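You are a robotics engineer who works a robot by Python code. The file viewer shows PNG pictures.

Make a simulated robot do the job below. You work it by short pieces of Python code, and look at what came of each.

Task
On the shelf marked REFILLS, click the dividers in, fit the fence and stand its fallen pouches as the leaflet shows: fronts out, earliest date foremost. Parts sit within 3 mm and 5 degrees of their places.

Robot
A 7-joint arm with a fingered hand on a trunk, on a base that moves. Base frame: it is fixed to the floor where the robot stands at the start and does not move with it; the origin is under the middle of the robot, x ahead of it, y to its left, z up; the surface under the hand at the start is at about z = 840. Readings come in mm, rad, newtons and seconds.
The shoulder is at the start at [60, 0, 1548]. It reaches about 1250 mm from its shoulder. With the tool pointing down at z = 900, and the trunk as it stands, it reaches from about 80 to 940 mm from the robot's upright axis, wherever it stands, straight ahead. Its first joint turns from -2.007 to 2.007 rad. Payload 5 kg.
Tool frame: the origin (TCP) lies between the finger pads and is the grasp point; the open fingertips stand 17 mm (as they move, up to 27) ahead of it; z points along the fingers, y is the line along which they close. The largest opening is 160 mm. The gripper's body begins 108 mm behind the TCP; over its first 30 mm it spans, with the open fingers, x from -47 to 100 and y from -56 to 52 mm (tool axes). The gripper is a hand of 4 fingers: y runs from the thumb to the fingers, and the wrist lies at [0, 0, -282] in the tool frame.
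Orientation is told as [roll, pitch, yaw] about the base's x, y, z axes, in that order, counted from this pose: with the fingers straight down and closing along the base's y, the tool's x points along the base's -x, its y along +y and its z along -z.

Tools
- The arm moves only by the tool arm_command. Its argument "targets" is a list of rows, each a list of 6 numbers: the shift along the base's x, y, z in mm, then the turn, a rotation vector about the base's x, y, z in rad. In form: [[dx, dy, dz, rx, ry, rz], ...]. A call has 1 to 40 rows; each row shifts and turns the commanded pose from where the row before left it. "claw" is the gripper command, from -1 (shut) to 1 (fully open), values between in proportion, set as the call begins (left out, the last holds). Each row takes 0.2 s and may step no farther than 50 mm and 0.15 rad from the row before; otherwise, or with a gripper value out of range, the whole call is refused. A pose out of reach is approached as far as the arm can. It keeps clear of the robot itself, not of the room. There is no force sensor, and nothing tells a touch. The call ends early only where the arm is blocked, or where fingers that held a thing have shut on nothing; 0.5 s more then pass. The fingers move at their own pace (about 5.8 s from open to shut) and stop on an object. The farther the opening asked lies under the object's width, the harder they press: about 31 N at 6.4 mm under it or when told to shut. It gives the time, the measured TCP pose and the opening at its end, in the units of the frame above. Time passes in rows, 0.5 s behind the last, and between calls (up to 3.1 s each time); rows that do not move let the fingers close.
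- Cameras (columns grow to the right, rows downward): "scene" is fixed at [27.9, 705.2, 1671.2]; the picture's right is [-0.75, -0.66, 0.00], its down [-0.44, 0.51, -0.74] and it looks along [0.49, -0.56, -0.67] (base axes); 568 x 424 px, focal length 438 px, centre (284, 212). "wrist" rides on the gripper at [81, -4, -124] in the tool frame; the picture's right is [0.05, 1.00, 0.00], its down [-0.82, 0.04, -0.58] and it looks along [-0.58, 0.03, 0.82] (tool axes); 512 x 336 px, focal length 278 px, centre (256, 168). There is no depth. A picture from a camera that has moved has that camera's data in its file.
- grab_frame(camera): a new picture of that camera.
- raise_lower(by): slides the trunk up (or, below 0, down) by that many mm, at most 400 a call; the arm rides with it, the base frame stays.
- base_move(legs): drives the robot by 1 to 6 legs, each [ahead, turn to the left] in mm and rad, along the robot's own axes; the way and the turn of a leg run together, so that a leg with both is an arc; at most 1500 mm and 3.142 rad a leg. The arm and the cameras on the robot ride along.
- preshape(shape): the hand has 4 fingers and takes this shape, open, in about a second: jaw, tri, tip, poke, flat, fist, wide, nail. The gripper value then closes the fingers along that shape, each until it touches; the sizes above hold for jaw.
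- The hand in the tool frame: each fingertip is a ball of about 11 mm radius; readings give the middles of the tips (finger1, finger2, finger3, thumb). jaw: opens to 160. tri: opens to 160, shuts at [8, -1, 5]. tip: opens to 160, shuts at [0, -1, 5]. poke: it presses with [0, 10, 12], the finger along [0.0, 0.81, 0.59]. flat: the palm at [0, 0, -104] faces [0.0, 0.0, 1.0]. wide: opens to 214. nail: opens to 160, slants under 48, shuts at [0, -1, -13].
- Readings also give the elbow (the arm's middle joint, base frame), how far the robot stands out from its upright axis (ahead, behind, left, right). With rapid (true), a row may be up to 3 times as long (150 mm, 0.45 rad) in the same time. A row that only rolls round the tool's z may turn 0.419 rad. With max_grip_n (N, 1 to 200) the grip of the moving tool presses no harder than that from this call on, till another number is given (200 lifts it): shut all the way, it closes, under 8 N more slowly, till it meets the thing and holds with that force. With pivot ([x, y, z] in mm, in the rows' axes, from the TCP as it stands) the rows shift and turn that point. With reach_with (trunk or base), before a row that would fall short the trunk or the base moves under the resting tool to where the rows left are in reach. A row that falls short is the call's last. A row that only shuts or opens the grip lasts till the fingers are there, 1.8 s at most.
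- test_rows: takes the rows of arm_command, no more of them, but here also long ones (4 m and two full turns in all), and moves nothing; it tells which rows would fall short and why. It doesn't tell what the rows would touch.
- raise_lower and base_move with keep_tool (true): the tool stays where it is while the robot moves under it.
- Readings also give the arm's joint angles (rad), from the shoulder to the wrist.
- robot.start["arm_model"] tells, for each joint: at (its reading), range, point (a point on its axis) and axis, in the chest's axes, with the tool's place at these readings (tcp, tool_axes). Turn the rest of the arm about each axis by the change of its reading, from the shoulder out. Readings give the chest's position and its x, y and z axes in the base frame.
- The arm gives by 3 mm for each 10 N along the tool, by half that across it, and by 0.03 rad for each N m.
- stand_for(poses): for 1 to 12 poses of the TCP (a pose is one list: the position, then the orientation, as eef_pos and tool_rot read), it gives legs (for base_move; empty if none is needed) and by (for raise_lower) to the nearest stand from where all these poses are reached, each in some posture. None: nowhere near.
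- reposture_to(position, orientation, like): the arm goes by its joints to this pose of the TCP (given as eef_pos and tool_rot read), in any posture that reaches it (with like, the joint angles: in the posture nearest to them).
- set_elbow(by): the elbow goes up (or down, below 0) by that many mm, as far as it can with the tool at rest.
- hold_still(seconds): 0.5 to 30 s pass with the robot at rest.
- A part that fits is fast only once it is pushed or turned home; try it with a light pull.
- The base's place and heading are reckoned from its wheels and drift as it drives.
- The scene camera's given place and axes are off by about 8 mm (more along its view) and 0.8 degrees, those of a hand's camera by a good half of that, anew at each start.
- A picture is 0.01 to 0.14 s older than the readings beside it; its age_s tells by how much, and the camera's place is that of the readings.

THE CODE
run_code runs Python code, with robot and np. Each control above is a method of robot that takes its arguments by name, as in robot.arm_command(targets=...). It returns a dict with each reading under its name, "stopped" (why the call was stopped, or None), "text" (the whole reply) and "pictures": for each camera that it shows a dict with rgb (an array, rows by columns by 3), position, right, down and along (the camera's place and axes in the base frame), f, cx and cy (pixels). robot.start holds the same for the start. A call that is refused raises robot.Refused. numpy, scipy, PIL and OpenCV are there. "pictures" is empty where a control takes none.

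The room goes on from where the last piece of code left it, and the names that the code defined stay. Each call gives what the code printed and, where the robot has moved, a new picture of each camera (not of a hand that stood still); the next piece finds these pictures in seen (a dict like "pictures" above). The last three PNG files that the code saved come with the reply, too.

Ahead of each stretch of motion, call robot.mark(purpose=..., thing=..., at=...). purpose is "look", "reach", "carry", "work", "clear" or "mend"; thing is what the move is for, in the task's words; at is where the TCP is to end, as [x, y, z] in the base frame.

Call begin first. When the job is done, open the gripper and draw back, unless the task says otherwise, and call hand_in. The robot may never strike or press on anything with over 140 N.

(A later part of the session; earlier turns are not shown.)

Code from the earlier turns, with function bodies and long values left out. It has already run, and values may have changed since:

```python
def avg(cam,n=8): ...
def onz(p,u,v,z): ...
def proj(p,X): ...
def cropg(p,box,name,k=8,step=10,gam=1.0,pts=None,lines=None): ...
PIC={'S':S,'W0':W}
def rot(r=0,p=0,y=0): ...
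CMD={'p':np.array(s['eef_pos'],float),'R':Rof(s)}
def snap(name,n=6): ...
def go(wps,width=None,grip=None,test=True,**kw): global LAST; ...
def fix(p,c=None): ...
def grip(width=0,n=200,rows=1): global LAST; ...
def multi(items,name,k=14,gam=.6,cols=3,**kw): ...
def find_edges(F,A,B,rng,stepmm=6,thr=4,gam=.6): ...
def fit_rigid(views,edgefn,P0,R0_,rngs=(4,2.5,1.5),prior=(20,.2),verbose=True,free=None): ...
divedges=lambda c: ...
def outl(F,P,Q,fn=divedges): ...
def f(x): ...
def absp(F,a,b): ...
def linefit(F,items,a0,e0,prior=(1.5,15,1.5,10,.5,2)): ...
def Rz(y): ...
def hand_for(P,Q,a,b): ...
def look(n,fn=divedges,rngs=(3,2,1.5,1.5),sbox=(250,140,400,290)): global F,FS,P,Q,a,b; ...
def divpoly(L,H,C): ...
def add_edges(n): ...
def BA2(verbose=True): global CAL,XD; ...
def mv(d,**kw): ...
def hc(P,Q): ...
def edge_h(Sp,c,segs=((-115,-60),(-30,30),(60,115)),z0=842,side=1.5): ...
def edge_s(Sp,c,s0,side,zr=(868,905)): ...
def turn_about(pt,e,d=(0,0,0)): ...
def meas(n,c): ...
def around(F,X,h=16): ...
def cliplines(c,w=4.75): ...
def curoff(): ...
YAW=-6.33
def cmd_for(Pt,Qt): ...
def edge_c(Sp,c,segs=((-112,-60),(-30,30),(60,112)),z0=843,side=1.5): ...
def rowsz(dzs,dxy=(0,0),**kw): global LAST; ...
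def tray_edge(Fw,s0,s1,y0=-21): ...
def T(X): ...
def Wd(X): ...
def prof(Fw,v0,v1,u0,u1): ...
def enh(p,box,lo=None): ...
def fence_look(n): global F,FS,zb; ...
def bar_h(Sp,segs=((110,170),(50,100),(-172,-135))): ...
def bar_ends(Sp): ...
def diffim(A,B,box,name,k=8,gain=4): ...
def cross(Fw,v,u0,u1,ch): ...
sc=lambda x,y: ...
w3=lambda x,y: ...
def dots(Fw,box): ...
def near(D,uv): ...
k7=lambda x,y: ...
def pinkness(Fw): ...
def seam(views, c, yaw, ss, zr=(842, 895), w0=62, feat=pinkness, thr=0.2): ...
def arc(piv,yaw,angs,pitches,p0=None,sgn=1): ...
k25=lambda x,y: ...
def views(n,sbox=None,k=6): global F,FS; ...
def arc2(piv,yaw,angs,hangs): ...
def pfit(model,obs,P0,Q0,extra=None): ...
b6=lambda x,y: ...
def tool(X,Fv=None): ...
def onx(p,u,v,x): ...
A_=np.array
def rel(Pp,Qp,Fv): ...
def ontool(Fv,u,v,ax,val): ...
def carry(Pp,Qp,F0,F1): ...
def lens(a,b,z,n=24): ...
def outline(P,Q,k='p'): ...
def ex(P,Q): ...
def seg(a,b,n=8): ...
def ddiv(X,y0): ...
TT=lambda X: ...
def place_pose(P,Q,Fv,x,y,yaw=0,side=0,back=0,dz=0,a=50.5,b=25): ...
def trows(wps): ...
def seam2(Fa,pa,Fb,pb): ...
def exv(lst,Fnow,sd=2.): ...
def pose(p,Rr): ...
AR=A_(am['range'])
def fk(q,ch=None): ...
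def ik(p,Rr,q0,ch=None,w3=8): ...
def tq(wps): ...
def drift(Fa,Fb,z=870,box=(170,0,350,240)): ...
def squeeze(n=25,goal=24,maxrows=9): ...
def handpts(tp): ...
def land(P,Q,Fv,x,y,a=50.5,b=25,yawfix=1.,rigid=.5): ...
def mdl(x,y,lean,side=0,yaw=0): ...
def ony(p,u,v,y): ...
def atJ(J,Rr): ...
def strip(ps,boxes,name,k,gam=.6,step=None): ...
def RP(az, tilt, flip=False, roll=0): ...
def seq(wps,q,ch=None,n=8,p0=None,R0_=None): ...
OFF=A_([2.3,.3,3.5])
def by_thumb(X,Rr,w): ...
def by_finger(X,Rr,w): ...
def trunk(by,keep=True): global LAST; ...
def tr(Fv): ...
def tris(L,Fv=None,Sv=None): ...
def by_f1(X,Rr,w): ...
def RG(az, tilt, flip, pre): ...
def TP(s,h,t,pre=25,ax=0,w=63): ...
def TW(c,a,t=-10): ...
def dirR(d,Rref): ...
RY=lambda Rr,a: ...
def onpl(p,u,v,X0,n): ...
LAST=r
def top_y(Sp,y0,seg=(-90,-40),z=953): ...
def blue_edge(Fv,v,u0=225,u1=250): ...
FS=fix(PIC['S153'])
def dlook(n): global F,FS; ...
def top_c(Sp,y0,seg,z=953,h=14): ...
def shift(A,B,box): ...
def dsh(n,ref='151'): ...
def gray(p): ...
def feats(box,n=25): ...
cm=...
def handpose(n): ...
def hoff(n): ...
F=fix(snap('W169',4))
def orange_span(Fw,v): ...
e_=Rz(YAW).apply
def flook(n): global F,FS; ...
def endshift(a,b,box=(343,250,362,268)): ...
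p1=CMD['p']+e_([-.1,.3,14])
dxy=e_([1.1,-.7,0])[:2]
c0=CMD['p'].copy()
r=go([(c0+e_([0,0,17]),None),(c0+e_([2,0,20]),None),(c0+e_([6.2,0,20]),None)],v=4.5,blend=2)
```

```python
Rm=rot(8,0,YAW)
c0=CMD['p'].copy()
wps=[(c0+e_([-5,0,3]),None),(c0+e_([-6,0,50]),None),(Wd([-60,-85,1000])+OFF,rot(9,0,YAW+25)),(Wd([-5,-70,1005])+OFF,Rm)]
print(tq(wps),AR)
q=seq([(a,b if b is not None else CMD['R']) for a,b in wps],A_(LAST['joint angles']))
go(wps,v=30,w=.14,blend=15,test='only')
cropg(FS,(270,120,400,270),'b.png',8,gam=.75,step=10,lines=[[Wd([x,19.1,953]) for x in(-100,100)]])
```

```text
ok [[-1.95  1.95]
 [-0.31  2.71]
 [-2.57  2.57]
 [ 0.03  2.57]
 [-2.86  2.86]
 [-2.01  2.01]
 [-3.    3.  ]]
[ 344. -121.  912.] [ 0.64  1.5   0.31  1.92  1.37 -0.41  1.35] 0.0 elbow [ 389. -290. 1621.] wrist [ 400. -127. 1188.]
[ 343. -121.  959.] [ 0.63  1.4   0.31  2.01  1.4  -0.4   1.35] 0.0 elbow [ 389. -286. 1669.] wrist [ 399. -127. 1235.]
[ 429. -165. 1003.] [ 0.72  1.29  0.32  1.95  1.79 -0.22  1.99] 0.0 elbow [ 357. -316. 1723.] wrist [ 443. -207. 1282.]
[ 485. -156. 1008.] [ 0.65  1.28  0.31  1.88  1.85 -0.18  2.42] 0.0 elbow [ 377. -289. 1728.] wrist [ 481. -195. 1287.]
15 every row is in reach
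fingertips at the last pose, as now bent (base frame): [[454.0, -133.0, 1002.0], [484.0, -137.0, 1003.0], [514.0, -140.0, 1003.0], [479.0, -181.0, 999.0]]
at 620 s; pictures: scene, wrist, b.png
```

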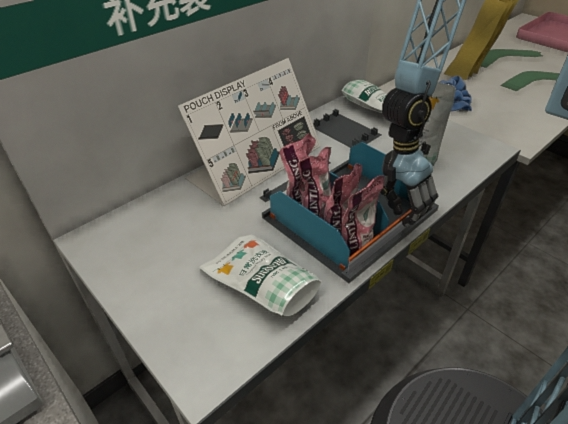

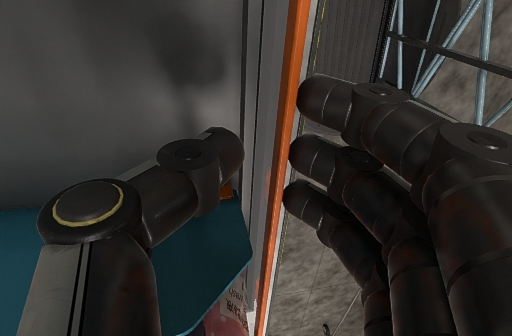

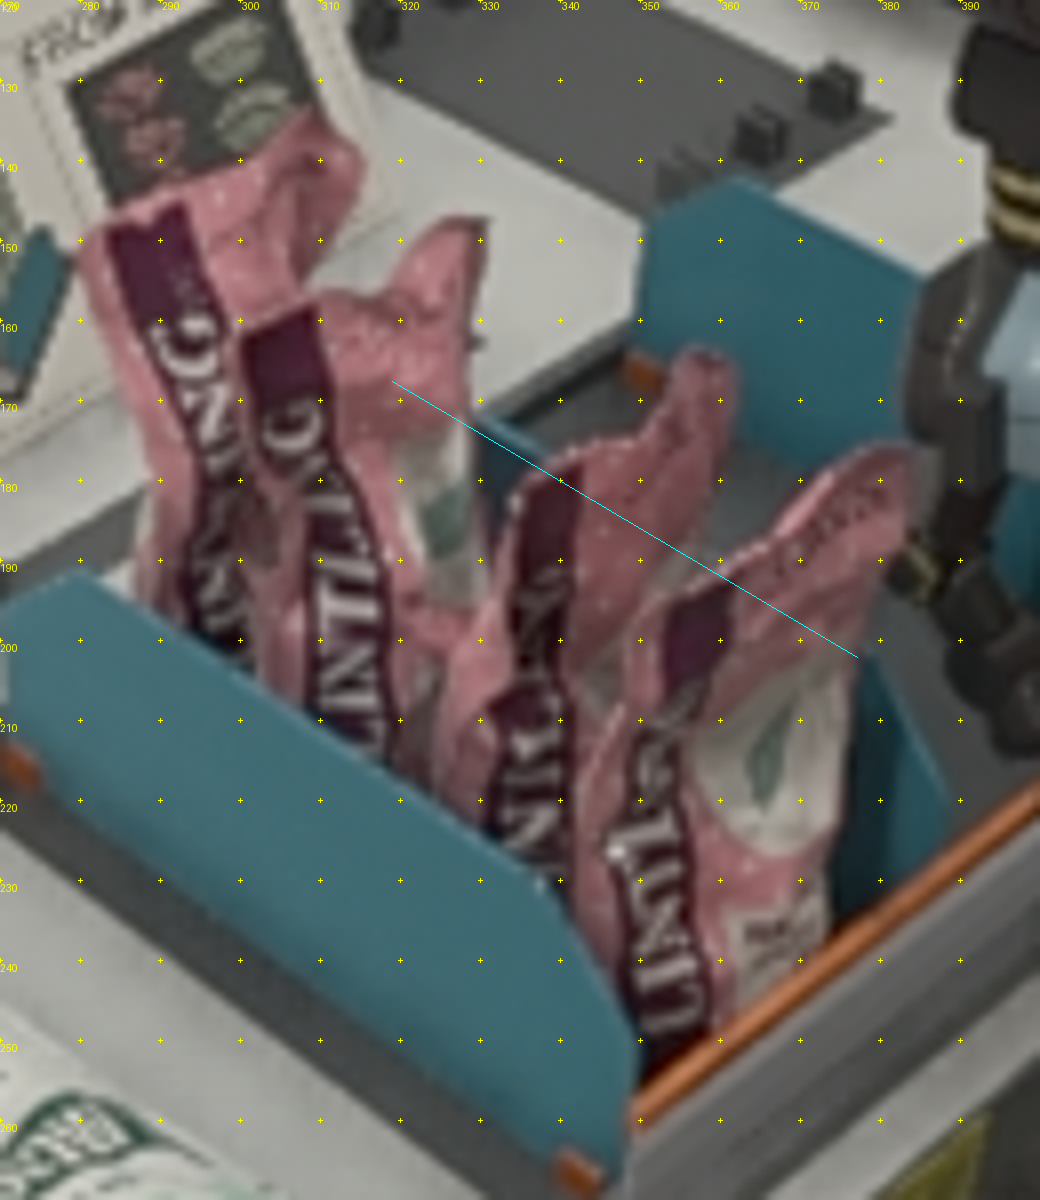

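```python
robot.mark(purpose='mend',thing='middle divider',at=[float(round(x)) for x in Wd([-5,-33,974])])
r=go(wps,width=80,v=30,w=.14,blend=15)
r=robot.preshape(shape='flat');LAST=r;print(r['text'])
views('177',sbox=(290,80,450,270),k=5.5);print(F['tcp']-CMD['p'],bar_h(PIC['S177']))
```

```text
t 623.4 pos [481.8, -159.3, 1007.3] rpy [ 8.25 -0.4  -6.19] w 79.0 stop None
   cmd [ 485.05 -156.04 1008.5 ] [ 8.    0.   -6.33] q [0.757, 1.321, 0.408, 1.883, 1.672, -0.269, 2.519] elbow [351.0, -326.0, 1712.5] chest [-80.4, -1.2, 1625.7]
time_s: 624.3
eef_pos: [481.8, -159.0, 1007.4]
tool_rot: [0.144, -0.007, -0.106]
gripper_width: 152.3
shape: flat
fingertips: [[29.9, 15.2, 17.3], [-0.7, 36.7, 20.2], [-30.5, 13.1, 17.1], [0.5, 22.5, 3.9]]
joint angles: [0.757, 1.321, 0.408, 1.883, 1.672, -0.269, 2.52]
elbow: [351.0, -326.0, 1712.5]
trunk travel left (down, up): [-982.0, 8.0]
robot x, y, heading: [-81.7, -0.4, 0.003]
stands out: [623.0, 310.0, 350.0, 419.0]
chest position: [-80.6, -1.6, 1625.7]
chest axes: [[1.0, 0.0024, -0.0001], [-0.0024, 1.0, 0.0], [0.0001, 0.0, 1.0]]
tcp [ 482.42 -158.23 1005.11] [  -5.11  -71.92 1005.11] sd 1.3159573792807513
[-2.63 -2.2  -3.39] [909.21, 907.62, 905.85]
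at 624 s; pictures: scene, wrist, b.png, a.png
```

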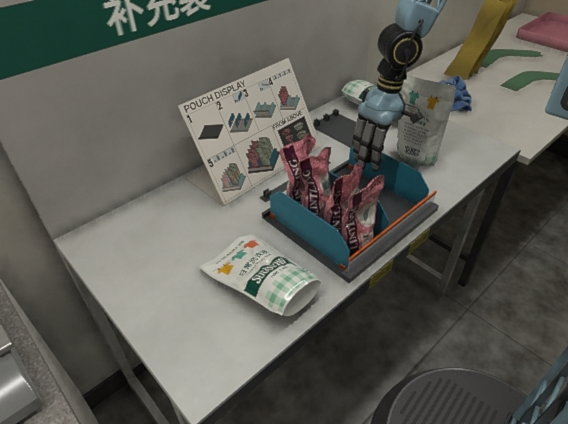

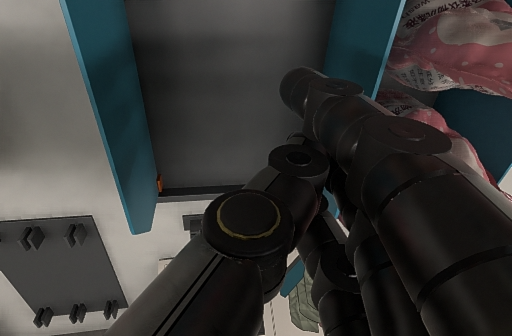

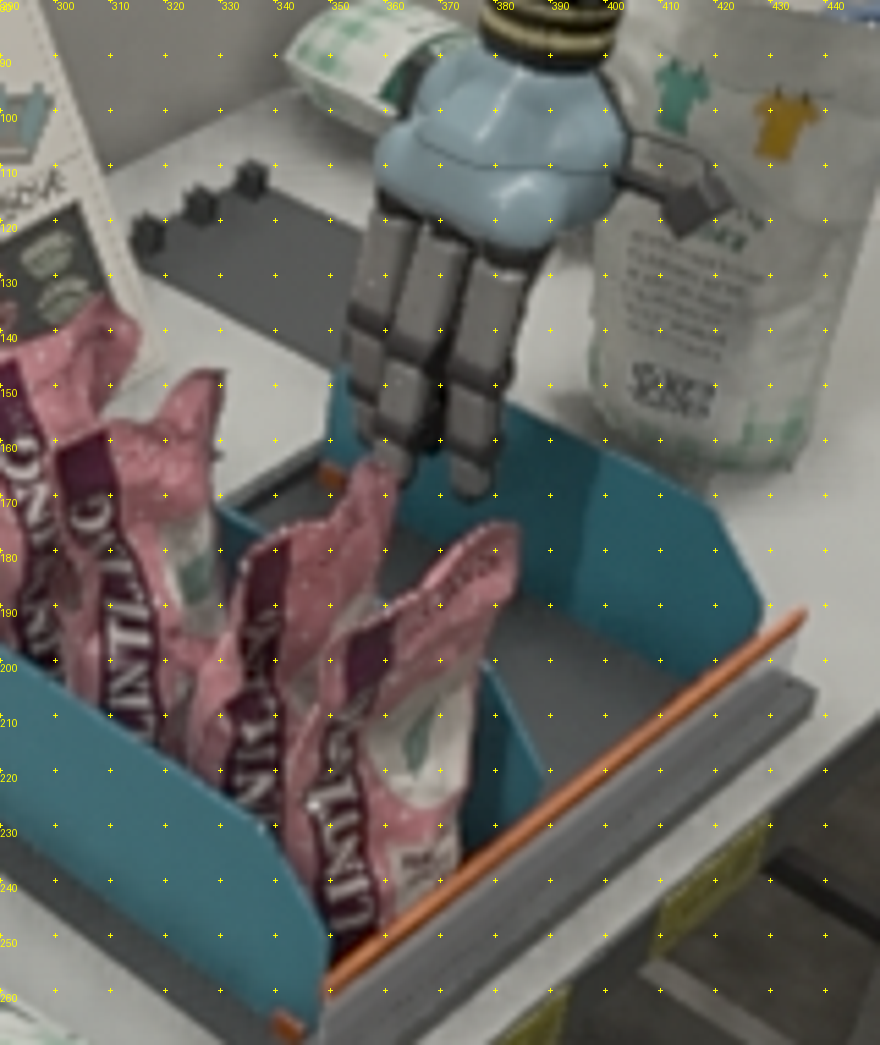

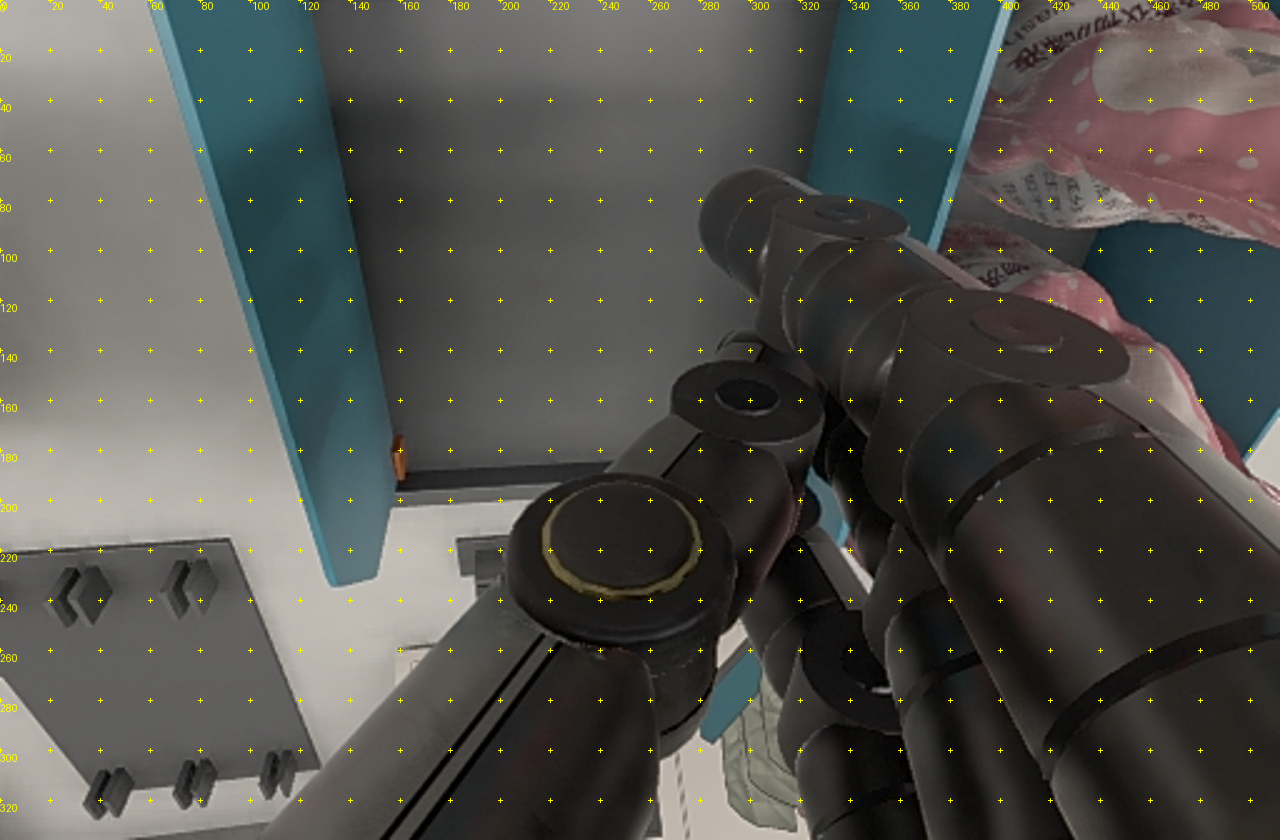

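```python
F=fix(snap('W178',4));print(F['tips'],F['sd'],T(F['tcp']))
def rowprof(Fw,v,u0,u1):
    a=Fw['rgb'][v:v+1,u0:u1].astype(int).mean(0);print(v,' '.join('%d:%d/%d'%(u0+i,x[0],x[2]) for i,x in enumerate(a)))
rowprof(F,5,55,72);rowprof(F,5,118,130);rowprof(F,5,330,340);rowprof(F,5,394,408)
rowprof(F,60,74,88);rowprof(F,60,130,140);rowprof(F,60,320,330);rowprof(F,60,378,392)
multi([(F,(320,0,420,110)),(F,(310,180,360,240))],'a.png',k=9,cols=2)
```

```text
[[ 29.9  15.2  17.3]
 [ -0.7  36.7  20.2]
 [-30.5  13.1  17.1]
 [  0.5  22.5   3.9]] 2.423083371286309 [  -5.11  -71.92 1005.11]
5 55:152/140 56:152/140 57:152/140 58:153/143 59:152/152 60:102/122 61:102/142 62:97/146 63:96/146 64:95/147 65:100/152 66:75/127 67:24/74 68:27/74 69:30/76 70:30/76 71:30/77
5 118:29/65 119:29/64 120:27/60 121:27/59 122:26/57 123:29/56 124:34/51 125:34/41 126:40/41 127:41/41 128:41/42 129:43/43
5 330:28/30 331:27/29 332:26/28 333:26/27 334:22/28 335:21/35 336:18/39 337:19/43 338:18/44 339:18/44
5 394:24/63 395:24/63 396:25/64 397:24/63 398:18/59 399:56/98 400:125/167 401:116/159 402:117/159 403:130/168 404:48/74 405:16/29 406:31/35 407:37/38
60 74:109/101 75:108/101 76:104/107 77:82/107 78:70/116 79:63/121 80:62/121 81:65/124 82:66/121 83:27/76 84:21/64 85:25/65 86:25/64 87:24/63
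60 130:18/41 131:16/38 132:17/38 133:17/37 134:20/36 135:12/22 136:14/17 137:17/18 138:18/19 139:19/20
60 320:24/25 321:23/25 322:22/24 323:21/24 324:17/26 325:21/38 326:17/39 327:16/40 328:16/41 329:17/42
60 378:18/46 379:18/45 380:17/45 381:13/45 382:26/65 383:49/93 384:45/91 385:47/89 386:54/85 387:48/61 388:50/49 389:45/38 390:45/36 391:44/34
at 624 s; pictures: a.png
```

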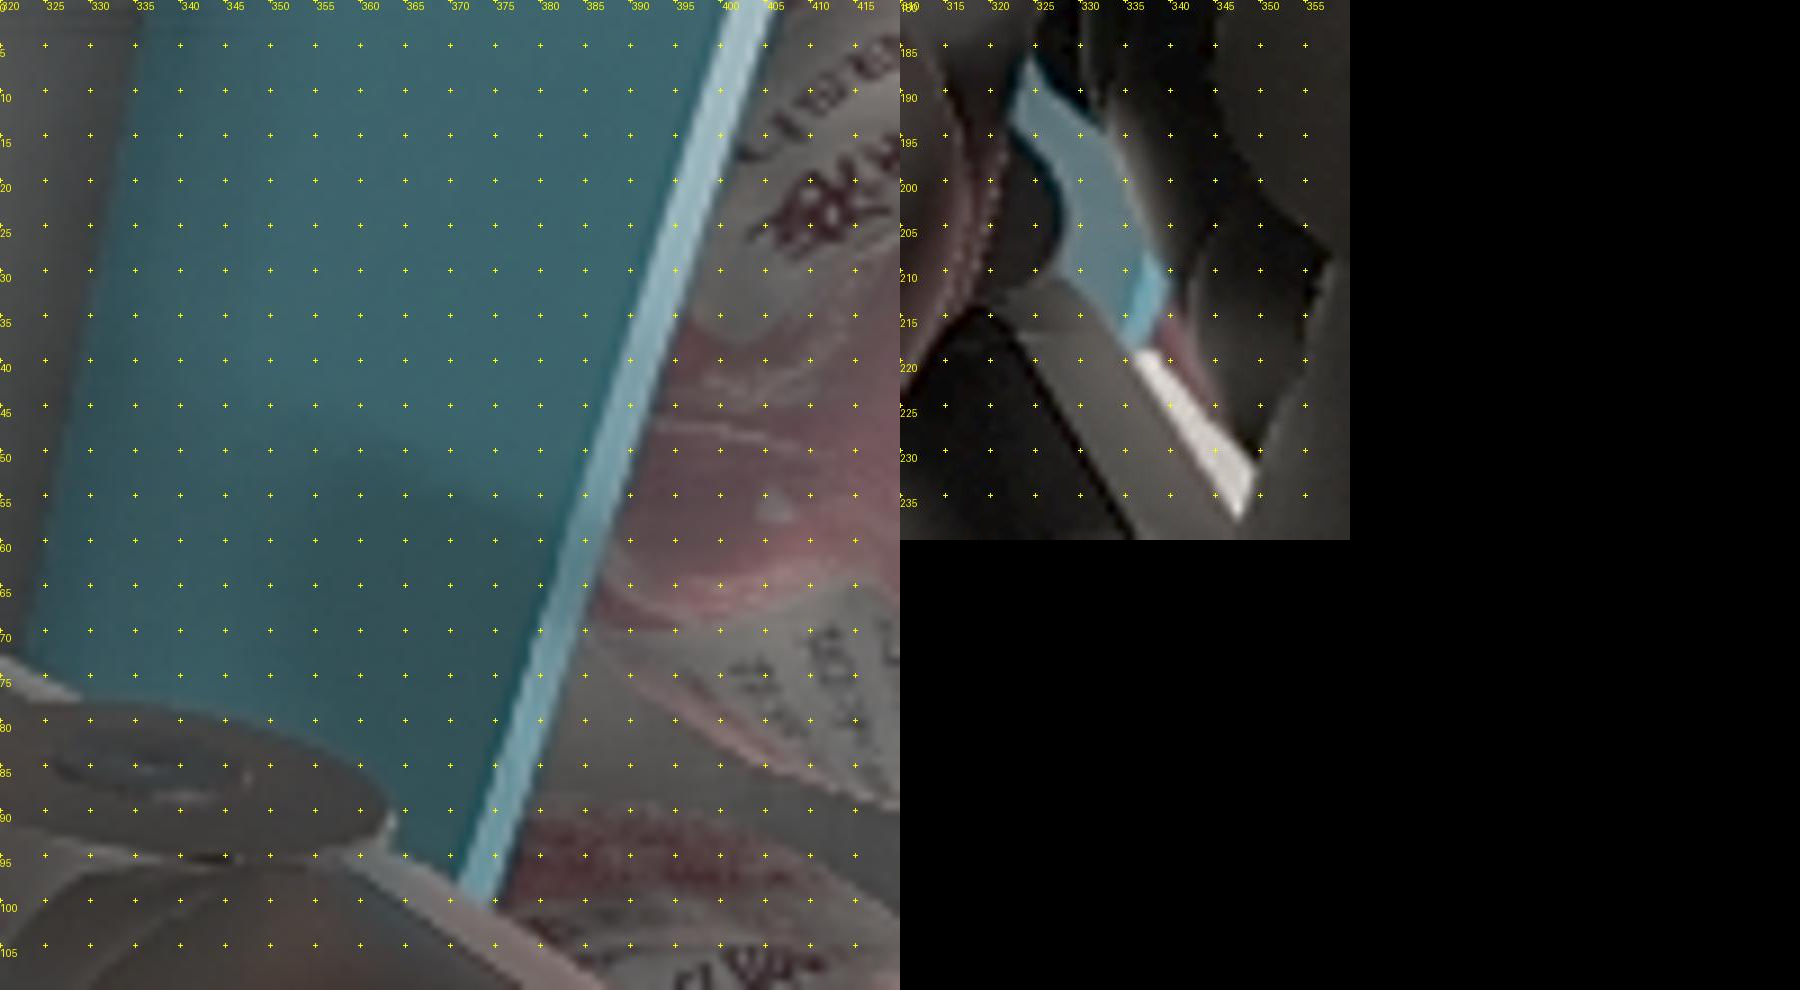

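```python
for nm,z,uvs in (('R top',953,[(60.2,5.5),(66.7,5.5),(77.5,60.5),(83.2,60.5)]),('R bottom',843.5,[(124.8,5.5),(135.2,60.5)]),('M bottom',843.5,[(335.3,5.5),(325,60.5)]),('M top',953,[(399.5,5.5),(404.3,5.5),(382.6,60.5),(387.4,60.5),(336,212),(339.5,212)])):
    print(nm,[T(onz(F,*uv,z)).round(1)[:2] for uv in uvs])
print(F['R'].apply(A_(F['tips']))+F['tcp'], [T(x) for x in F['R'].apply(A_(F['tips']))+F['tcp']])
tips=F['R'].apply(A_(F['tips']))+F['tcp'];print(proj(F,tips))
cropg(F,(260,50,380,180),'a.png',8,gam=.55,step=10,pts=list(tips))
```

```text
R top [array([ -62.8, -166.7]), array([ -62.9, -163.8]), array([ -37.6, -166.4]), array([ -37.6, -163.6])]
R bottom [array([ -52.5, -163.1]), array([  -9.3, -163.1])]
M bottom [array([-59.8,  17.2]), array([-12.1,  17.4])]
M top [array([-69.8,   8.7]), array([-70. ,  11.6]), array([-40.2,   8.6]), array([-40.3,  11.9]), array([89.8,  8.3]), array([90.1, 11.7])]
[[ 454.71 -137.56  989.97]
 [ 487.48 -119.31  990.45]
 [ 514.53 -146.2   990.32]
 [ 484.4  -135.49 1004.51]] [array([-34.94, -54.43, 989.97]), array([ -4.38, -32.68, 990.45]), array([ 25.47, -56.42, 990.32]), array([  -5.66,  -49.09, 1004.51])]
[[300.3   89.89]
 [329.72 143.08]
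 [282.94 186.34]
 [309.93 155.8 ]]
at 624 s; pictures: a.png
```

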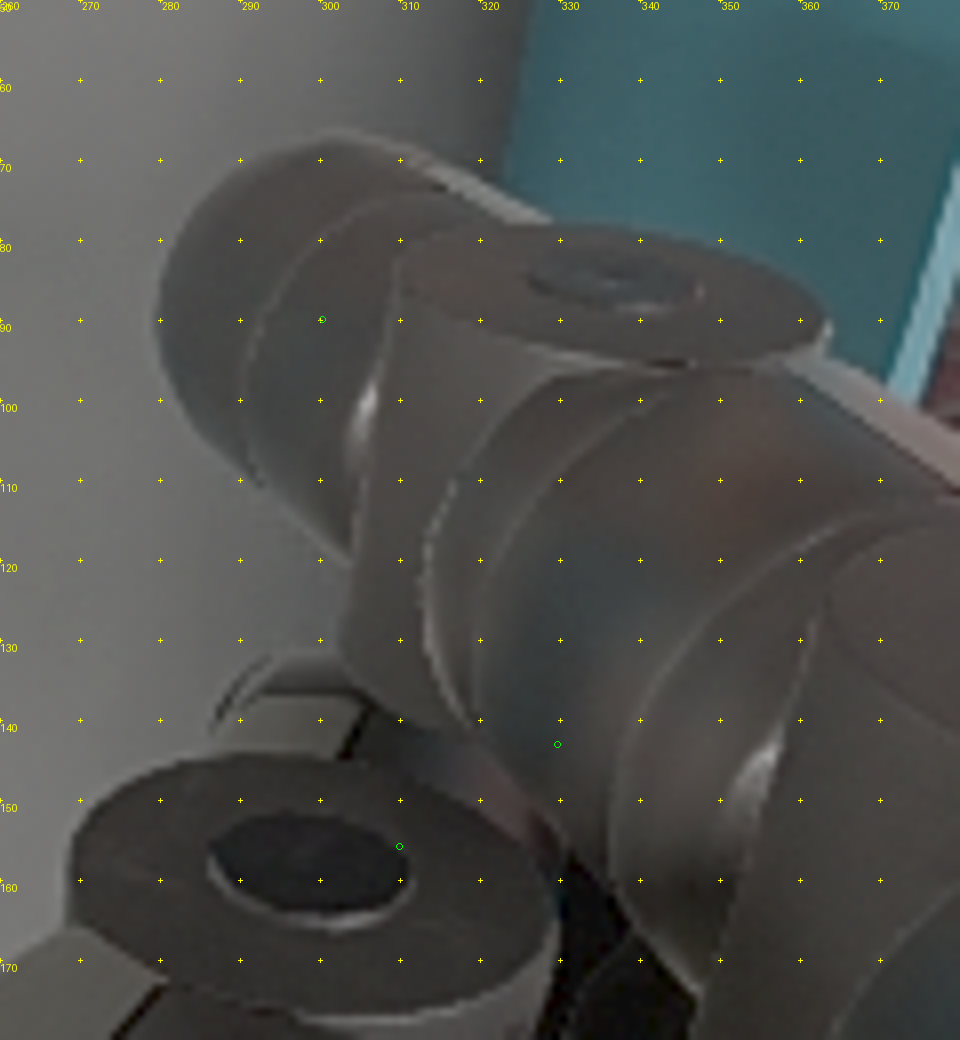

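```python
Rm=rot(14.8,0.3,YAW+1.2)
O2=A_([2.9,2.6,2.2])
r=go([(Wd([1,-18,998])+O2,Rm),(Wd([2,-10.4,981])+O2,Rm)],v=18,w=.05,blend=10)
def mtop(Fv,vs=(5,30,50)):
    out=[]
    for v in vs:
        ug=None
        xs=np.arange(-100,60,1.);uv=proj(Fv,A_([Wd([x,14,953]) for x in xs]));ug=int(np.interp(v+.5,uv[:,1],uv[:,0]))
        a=Fv['rgb'][v,ug-22:ug+22].astype(float);g=a[:,2]+a[:,1];d=np.diff(g);i=d.argmax();j=slice(i-1,i+2);w=np.clip(d[j],0,None)
        u=ug-22+1+(w*np.arange(len(d))[j]).sum()/w.sum();out.append(T(onz(Fv,u,v+.5,953))[:2].round(1))
    return out
def mbot(Fv,vs=(5,30,50)):
    out=[]
    for v in vs:
        xs=np.arange(-130,130,1.);uv=proj(Fv,A_([Wd([x,17.5,843.5]) for x in xs]));ug=int(np.interp(v+.5,uv[:,1],uv[:,0]))
        out.append(T(onz(Fv,blue_edge(Fv,v,ug-8,ug+8),v+.5,843.5))[:2].round(1))
    return out
mb={'rear':(328,166,341,180),'front':(377,197,392,226)}
def mlook(n,ref='177'):
    global F,FS
    F=fix(snap('W'+n,3));PIC['S'+n]=avg('scene',4);FS=fix(PIC['S'+n]);cm[n]=CMD['p'].copy()
    tips=[T(x).round(1) for x in F['R'].apply(A_(F['tips']))+F['tcp']]
    print(n,'off',Rz(-YAW).apply(F['tcp']-CMD['p']),Rz(-YAW).apply(A_(LAST['eef_pos'])-CMD['p']),'tips',tips[0],tips[2],A_(F['tips'])[[0,2],1:].ravel())
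    print('  top right face',mtop(F),'bottom',mbot(F),{k:shift(PIC['S'+ref],PIC['S'+n],v) for k,v in mb.items()},'L',top_y(PIC['S'+n],163,(-95,-60)))
    cropg(F,(200,0,512,200),'a.png',4,gam=.55,step=20);cropg(FS,(270,110,420,270),'b.png',6,gam=.75,step=1000)
mlook('179')
```

```text
t 626.0 pos [496.4, -98.5, 979.5] rpy [15.07  0.   -5.1 ] w 0.0 stop None
   cmd [499.18 -95.27 983.2 ] [14.8   0.3  -5.13] q [0.792, 1.433, 0.504, 1.827, 1.777, -0.286, 2.361] elbow [347.6, -342.9, 1656.7] chest [-80.3, -1.5, 1625.7]
179 off [-3.2  -3.63 -4.18] [-2.4  -3.51 -3.7 ] tips [-28.9   3.8 963.9] [ 30.9   5.6 966.5] [11.1 18.6 12.2 16.3]
  top right face [array([-63.6,   8.7]), array([-53.2,   8.7]), array([-44.2,   8.7])] bottom [array([-53.8,  17. ]), array([-35.8,  17.1]), array([-20.2,  17.4])] {'rear': array([-0.33,  0.13,  0.93]), 'front': array([-0.22, -0.41,  0.95])} L 162.7
at 626 s; pictures: scene, wrist, a.png, b.png
```

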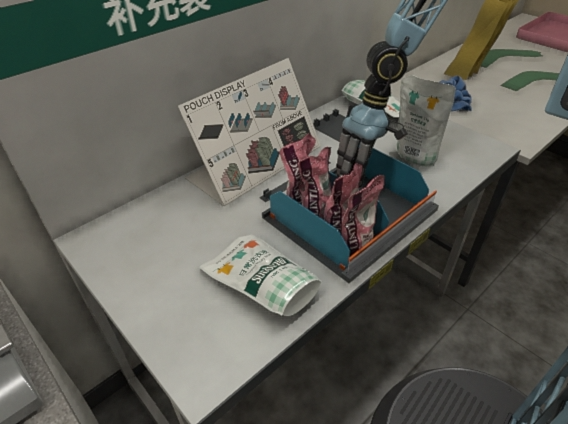

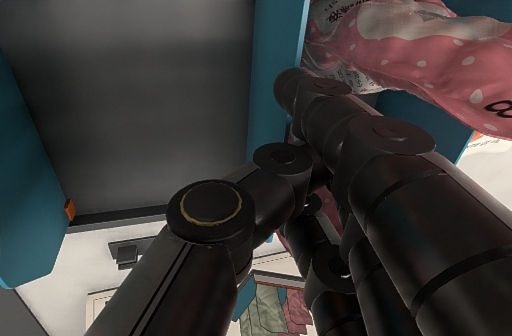

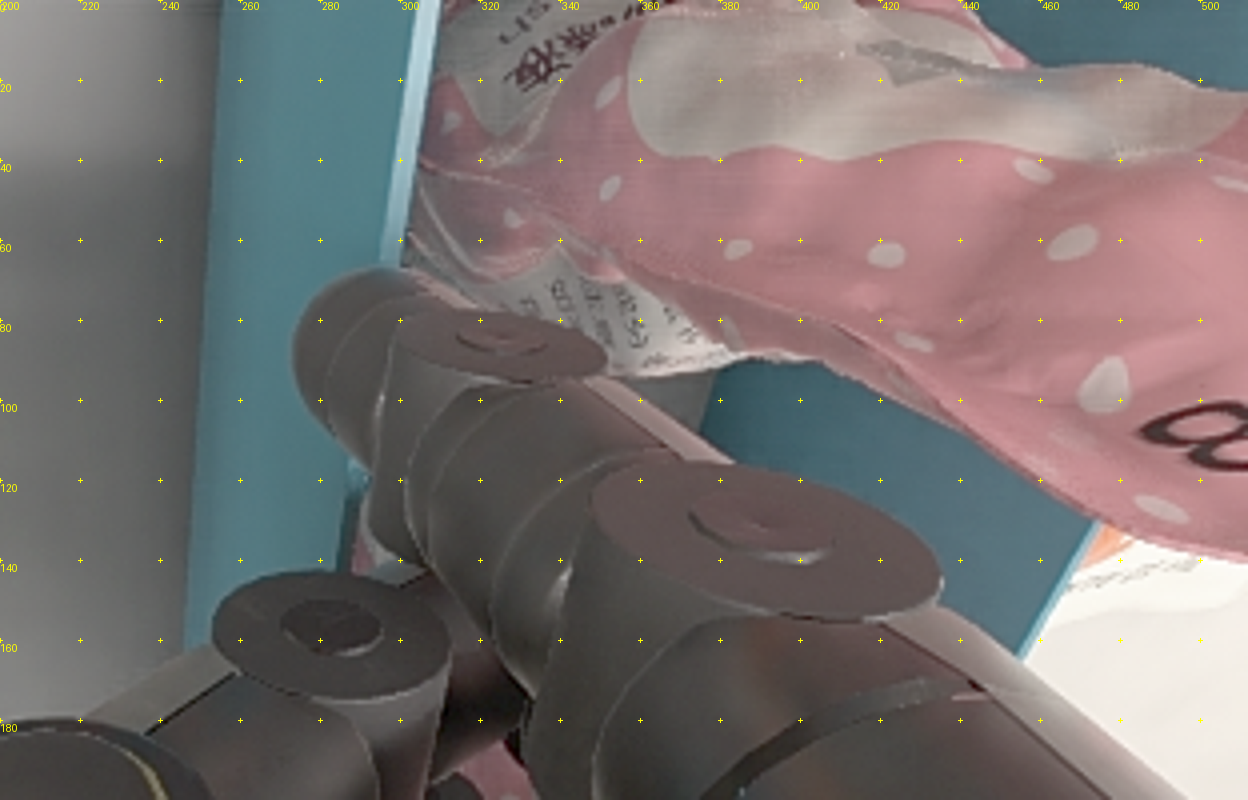

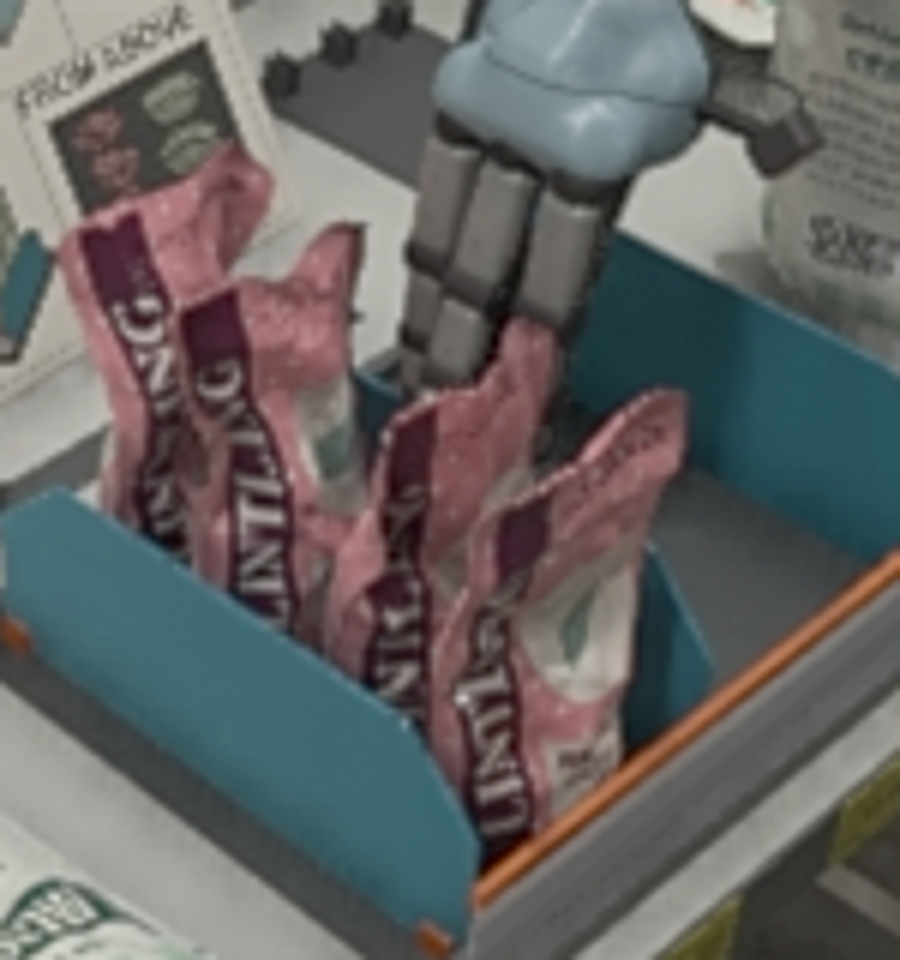

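```python
print(F['tips'])
c0=CMD['p'].copy()
r=go([(c0+e_([0,2,-.5]),None),(c0+e_([0,2.5,-3.8]),None),(c0+e_([0,11.3,-3.8]),None)],v=3,blend=1)
mlook('180','179');print(F['tips'])
```

```text
[[ 30.   11.1  18.6]
 [  0.   42.1  20.1]
 [-29.8  12.2  16.3]
 [  0.4  22.6  -1.2]]
t 627.9 pos [496.4, -86.3, 978.2] rpy [15.07 -0.06 -4.98] w 152.4 stop None
   cmd [500.42 -84.04 979.4 ] [14.8   0.3  -5.13] q [0.761, 1.429, 0.489, 1.831, 1.759, -0.265, 2.405] elbow [356.1, -327.8, 1660.5] chest [-80.6, -1.8, 1625.7]
180 off [-4.15 -4.13 -0.92] [-3.75 -2.69 -1.2 ] tips [-30.2  13.4 965.2] [ 30.1  14.5 965.9] [10.4 16.5 10.3 16. ]
  top right face [array([-64.3,  14.2]), array([-54.1,  14.2]), array([-45.2,  14.1])] bottom [array([-54. ,  16.9]), array([-36.3,  17.1]), array([-20.8,  17.1])] {'rear': array([-2.87,  1.88,  0.93]), 'front': array([-0.28,  1.75,  0.96])} L 162.7
[[ 30.4  10.4  16.5]
 [  0.7  40.7  17.8]
 [-29.9  10.3  16. ]
 [  0.3  28.2  -3.6]]
at 628 s; pictures: scene, wrist, a.png, b.png
```

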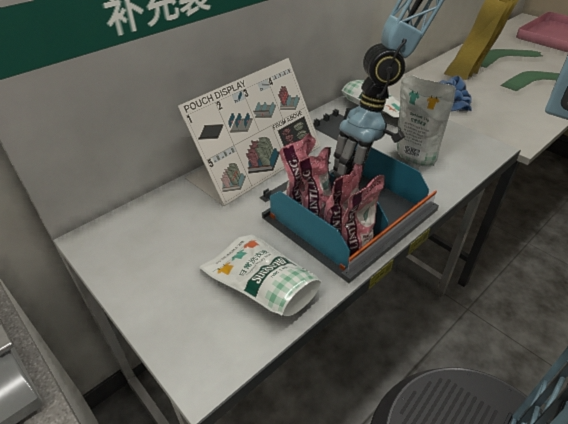

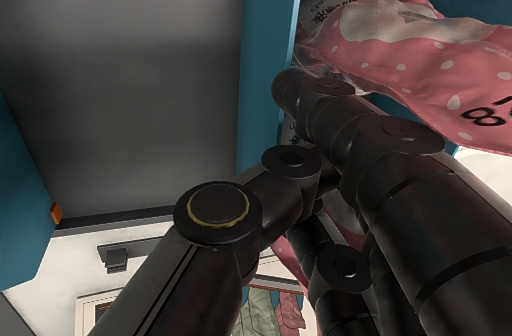

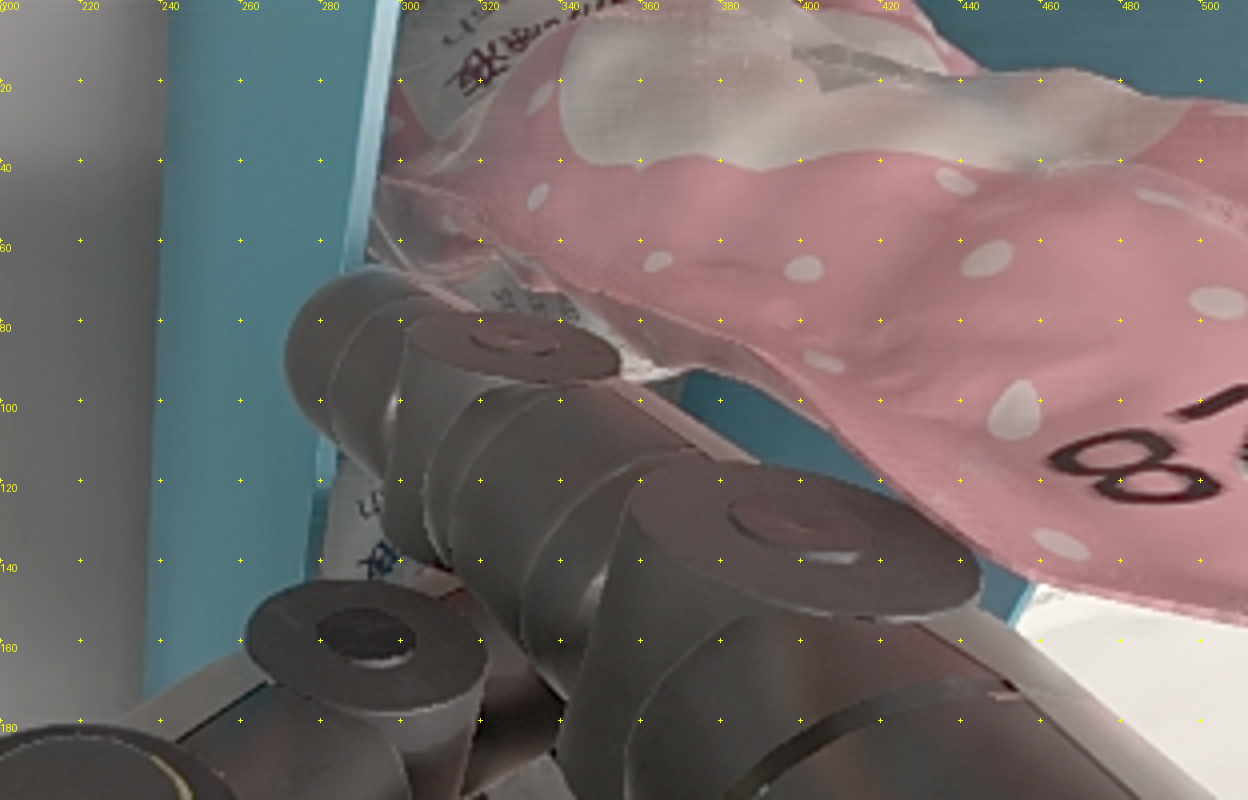

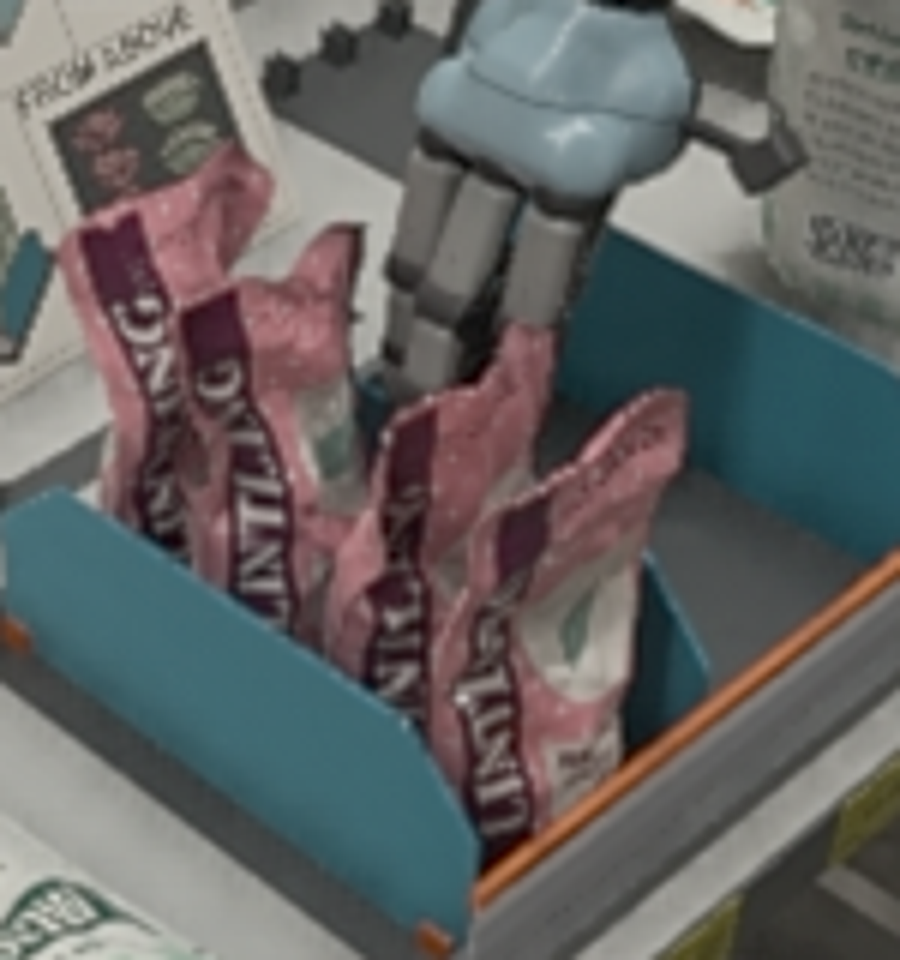

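```python
c0=CMD['p'].copy()
r=go([(c0+e_([0,3.4,-1]),None),(c0+e_([0,4.8,-6]),None)],v=2.5,blend=1)
mlook('181','180');print(F['tips'])
print('pinks',shift(PIC['S177'],PIC['S181'],(278,132,326,165)),shift(PIC['S177'],PIC['S181'],(345,185,375,235)),shift(PIC['S177'],PIC['S181'],(326,180,346,220)))
```

```text
t 629.4 pos [496.1, -83.8, 975.2] rpy [15.24 -0.17 -5.04] w 152.4 stop None
   cmd [500.95 -79.27 973.4 ] [14.8   0.3  -5.13] q [0.752, 1.433, 0.485, 1.827, 1.754, -0.257, 2.417] elbow [359.9, -324.3, 1655.5] chest [-81.9, -0.0, 1626.6]
181 off [-3.17 -3.66  2.45] [-4.32 -5.04  1.8 ] tips [-28.7  19.3 962.8] [ 30.8  19.3 962.6] [11.1 16.4  9.6 16.6]
  top right face [array([-63.5,  18.8]), array([-53.5,  18.9]), array([-44.7,  18.9])] bottom [array([-52.8,  17. ]), array([-35.3,  17. ]), array([-20.1,  17.2])] {'rear': array([-0.99,  0.21,  0.96]), 'front': array([-0.25,  0.62,  0.97])} L 162.7
[[ 29.9  11.1  16.4]
 [ -0.2  43.7  19.1]
 [-29.6   9.6  16.6]
 [  0.   30.6  -3.6]]
pinks [-0.01 -0.    1.  ] [-0.02  0.05  1.  ] [0.01 0.2  0.98]
at 629 s; pictures: scene, wrist, a.png, b.png
```

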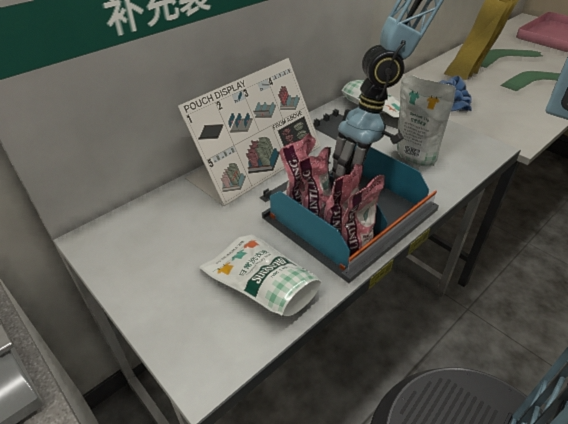

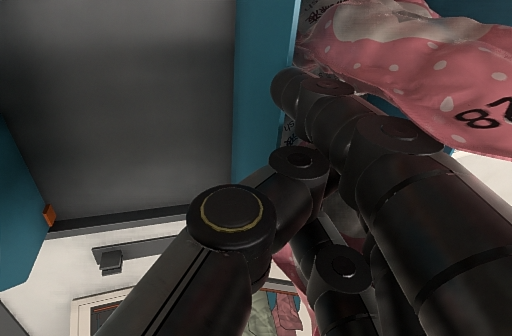

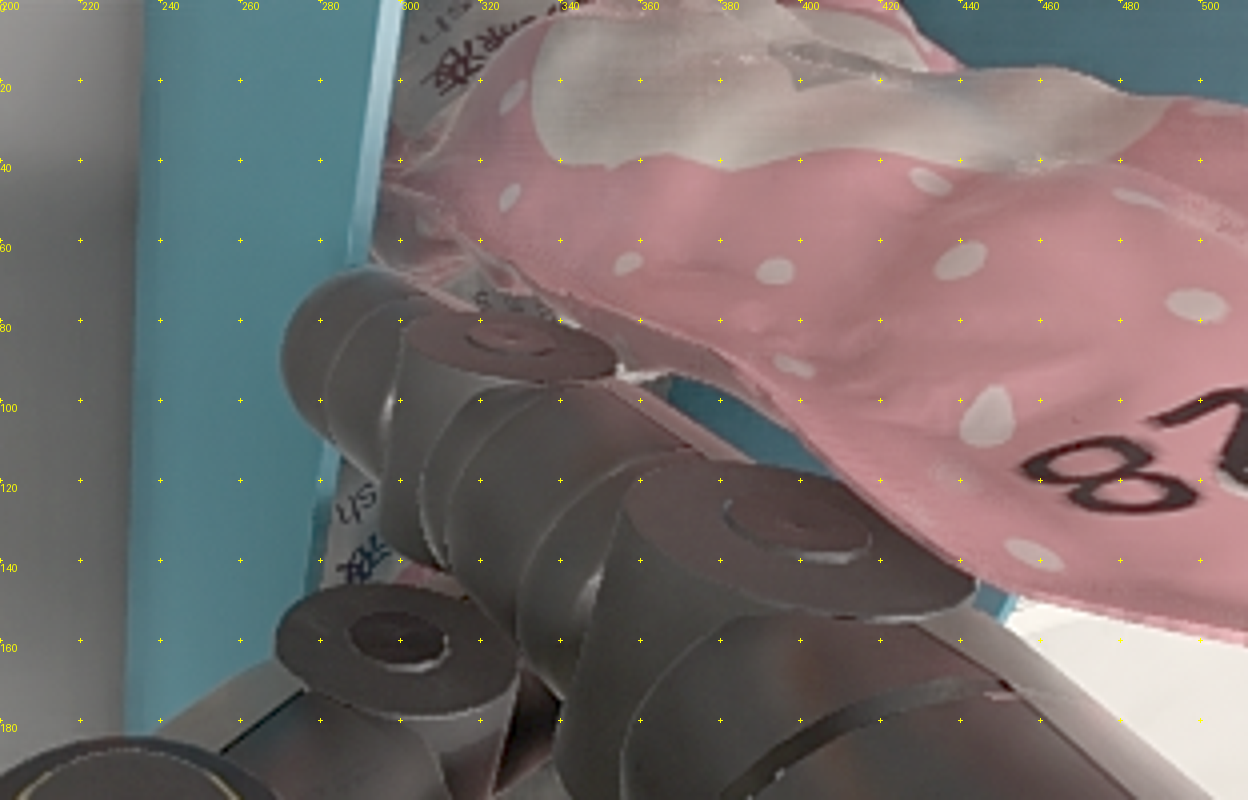

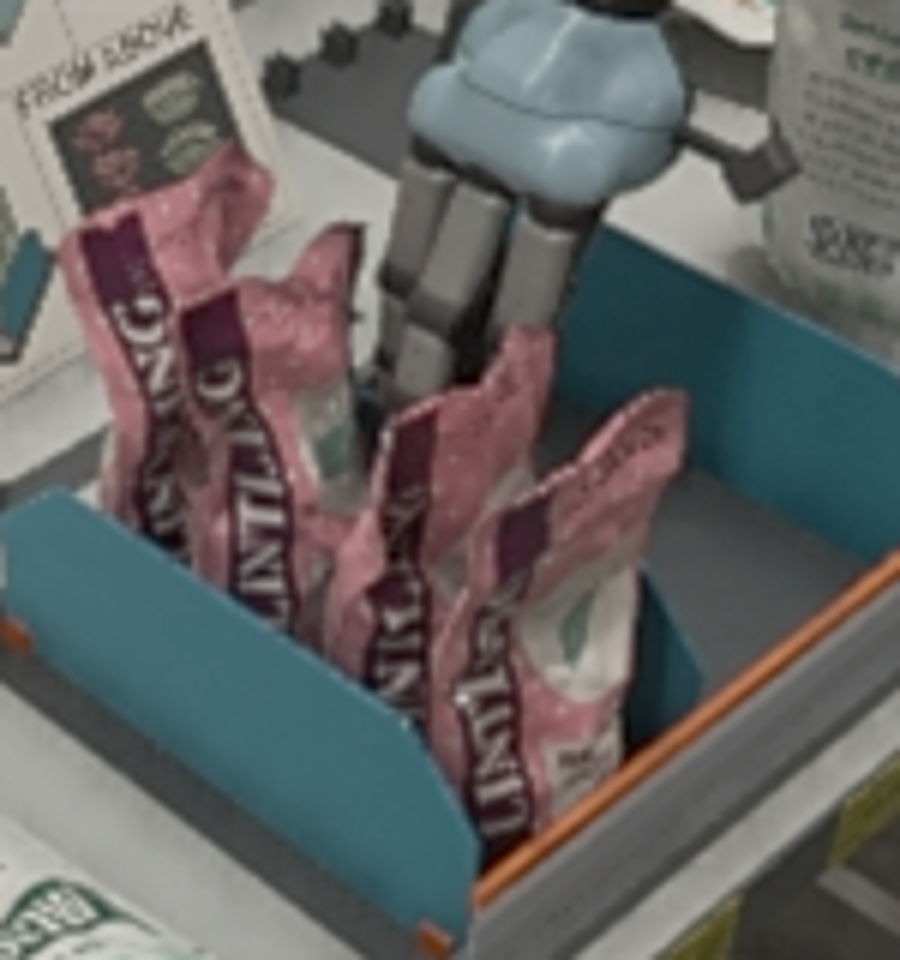

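```python
c0=CMD['p'].copy()
r=go([(c0+e_([0,.2,-7.5]),None)],v=3,blend=1)
mlook('182','181');print(F['tips'])
```

```text
t 630.9 pos [496.8, -82.6, 975.0] rpy [15.87 -0.29 -4.93] w 152.4 stop None
   cmd [500.97 -79.07 965.9 ] [14.8   0.3  -5.13] q [0.768, 1.445, 0.501, 1.82, 1.77, -0.267, 2.386] elbow [354.3, -332.1, 1652.7] chest [-82.9, -0.3, 1625.7]
182 off [-3.21 -3.81  9.11] [-3.76 -3.97  9.1 ] tips [-27.9  18.  962.3] [ 30.8  19.4 961.8] [ 9.7 15.8  9.6 16.6]
  top right face [array([-63.6,  18.3]), array([-53.6,  18.2]), array([-44.9,  18. ])] bottom [array([-52.7,  16.1]), array([-35.3,  16.3]), array([-20.2,  16. ])] {'rear': array([-0.07,  0.02,  0.98]), 'front': array([0.11, 0.3 , 0.98])} L 162.7
[[ 29.1   9.7  15.8]
 [  0.1  48.6  20.6]
 [-29.6   9.6  16.6]
 [ -0.3  30.9  -1.7]]
at 631 s; pictures: scene, wrist, a.png, b.png
```

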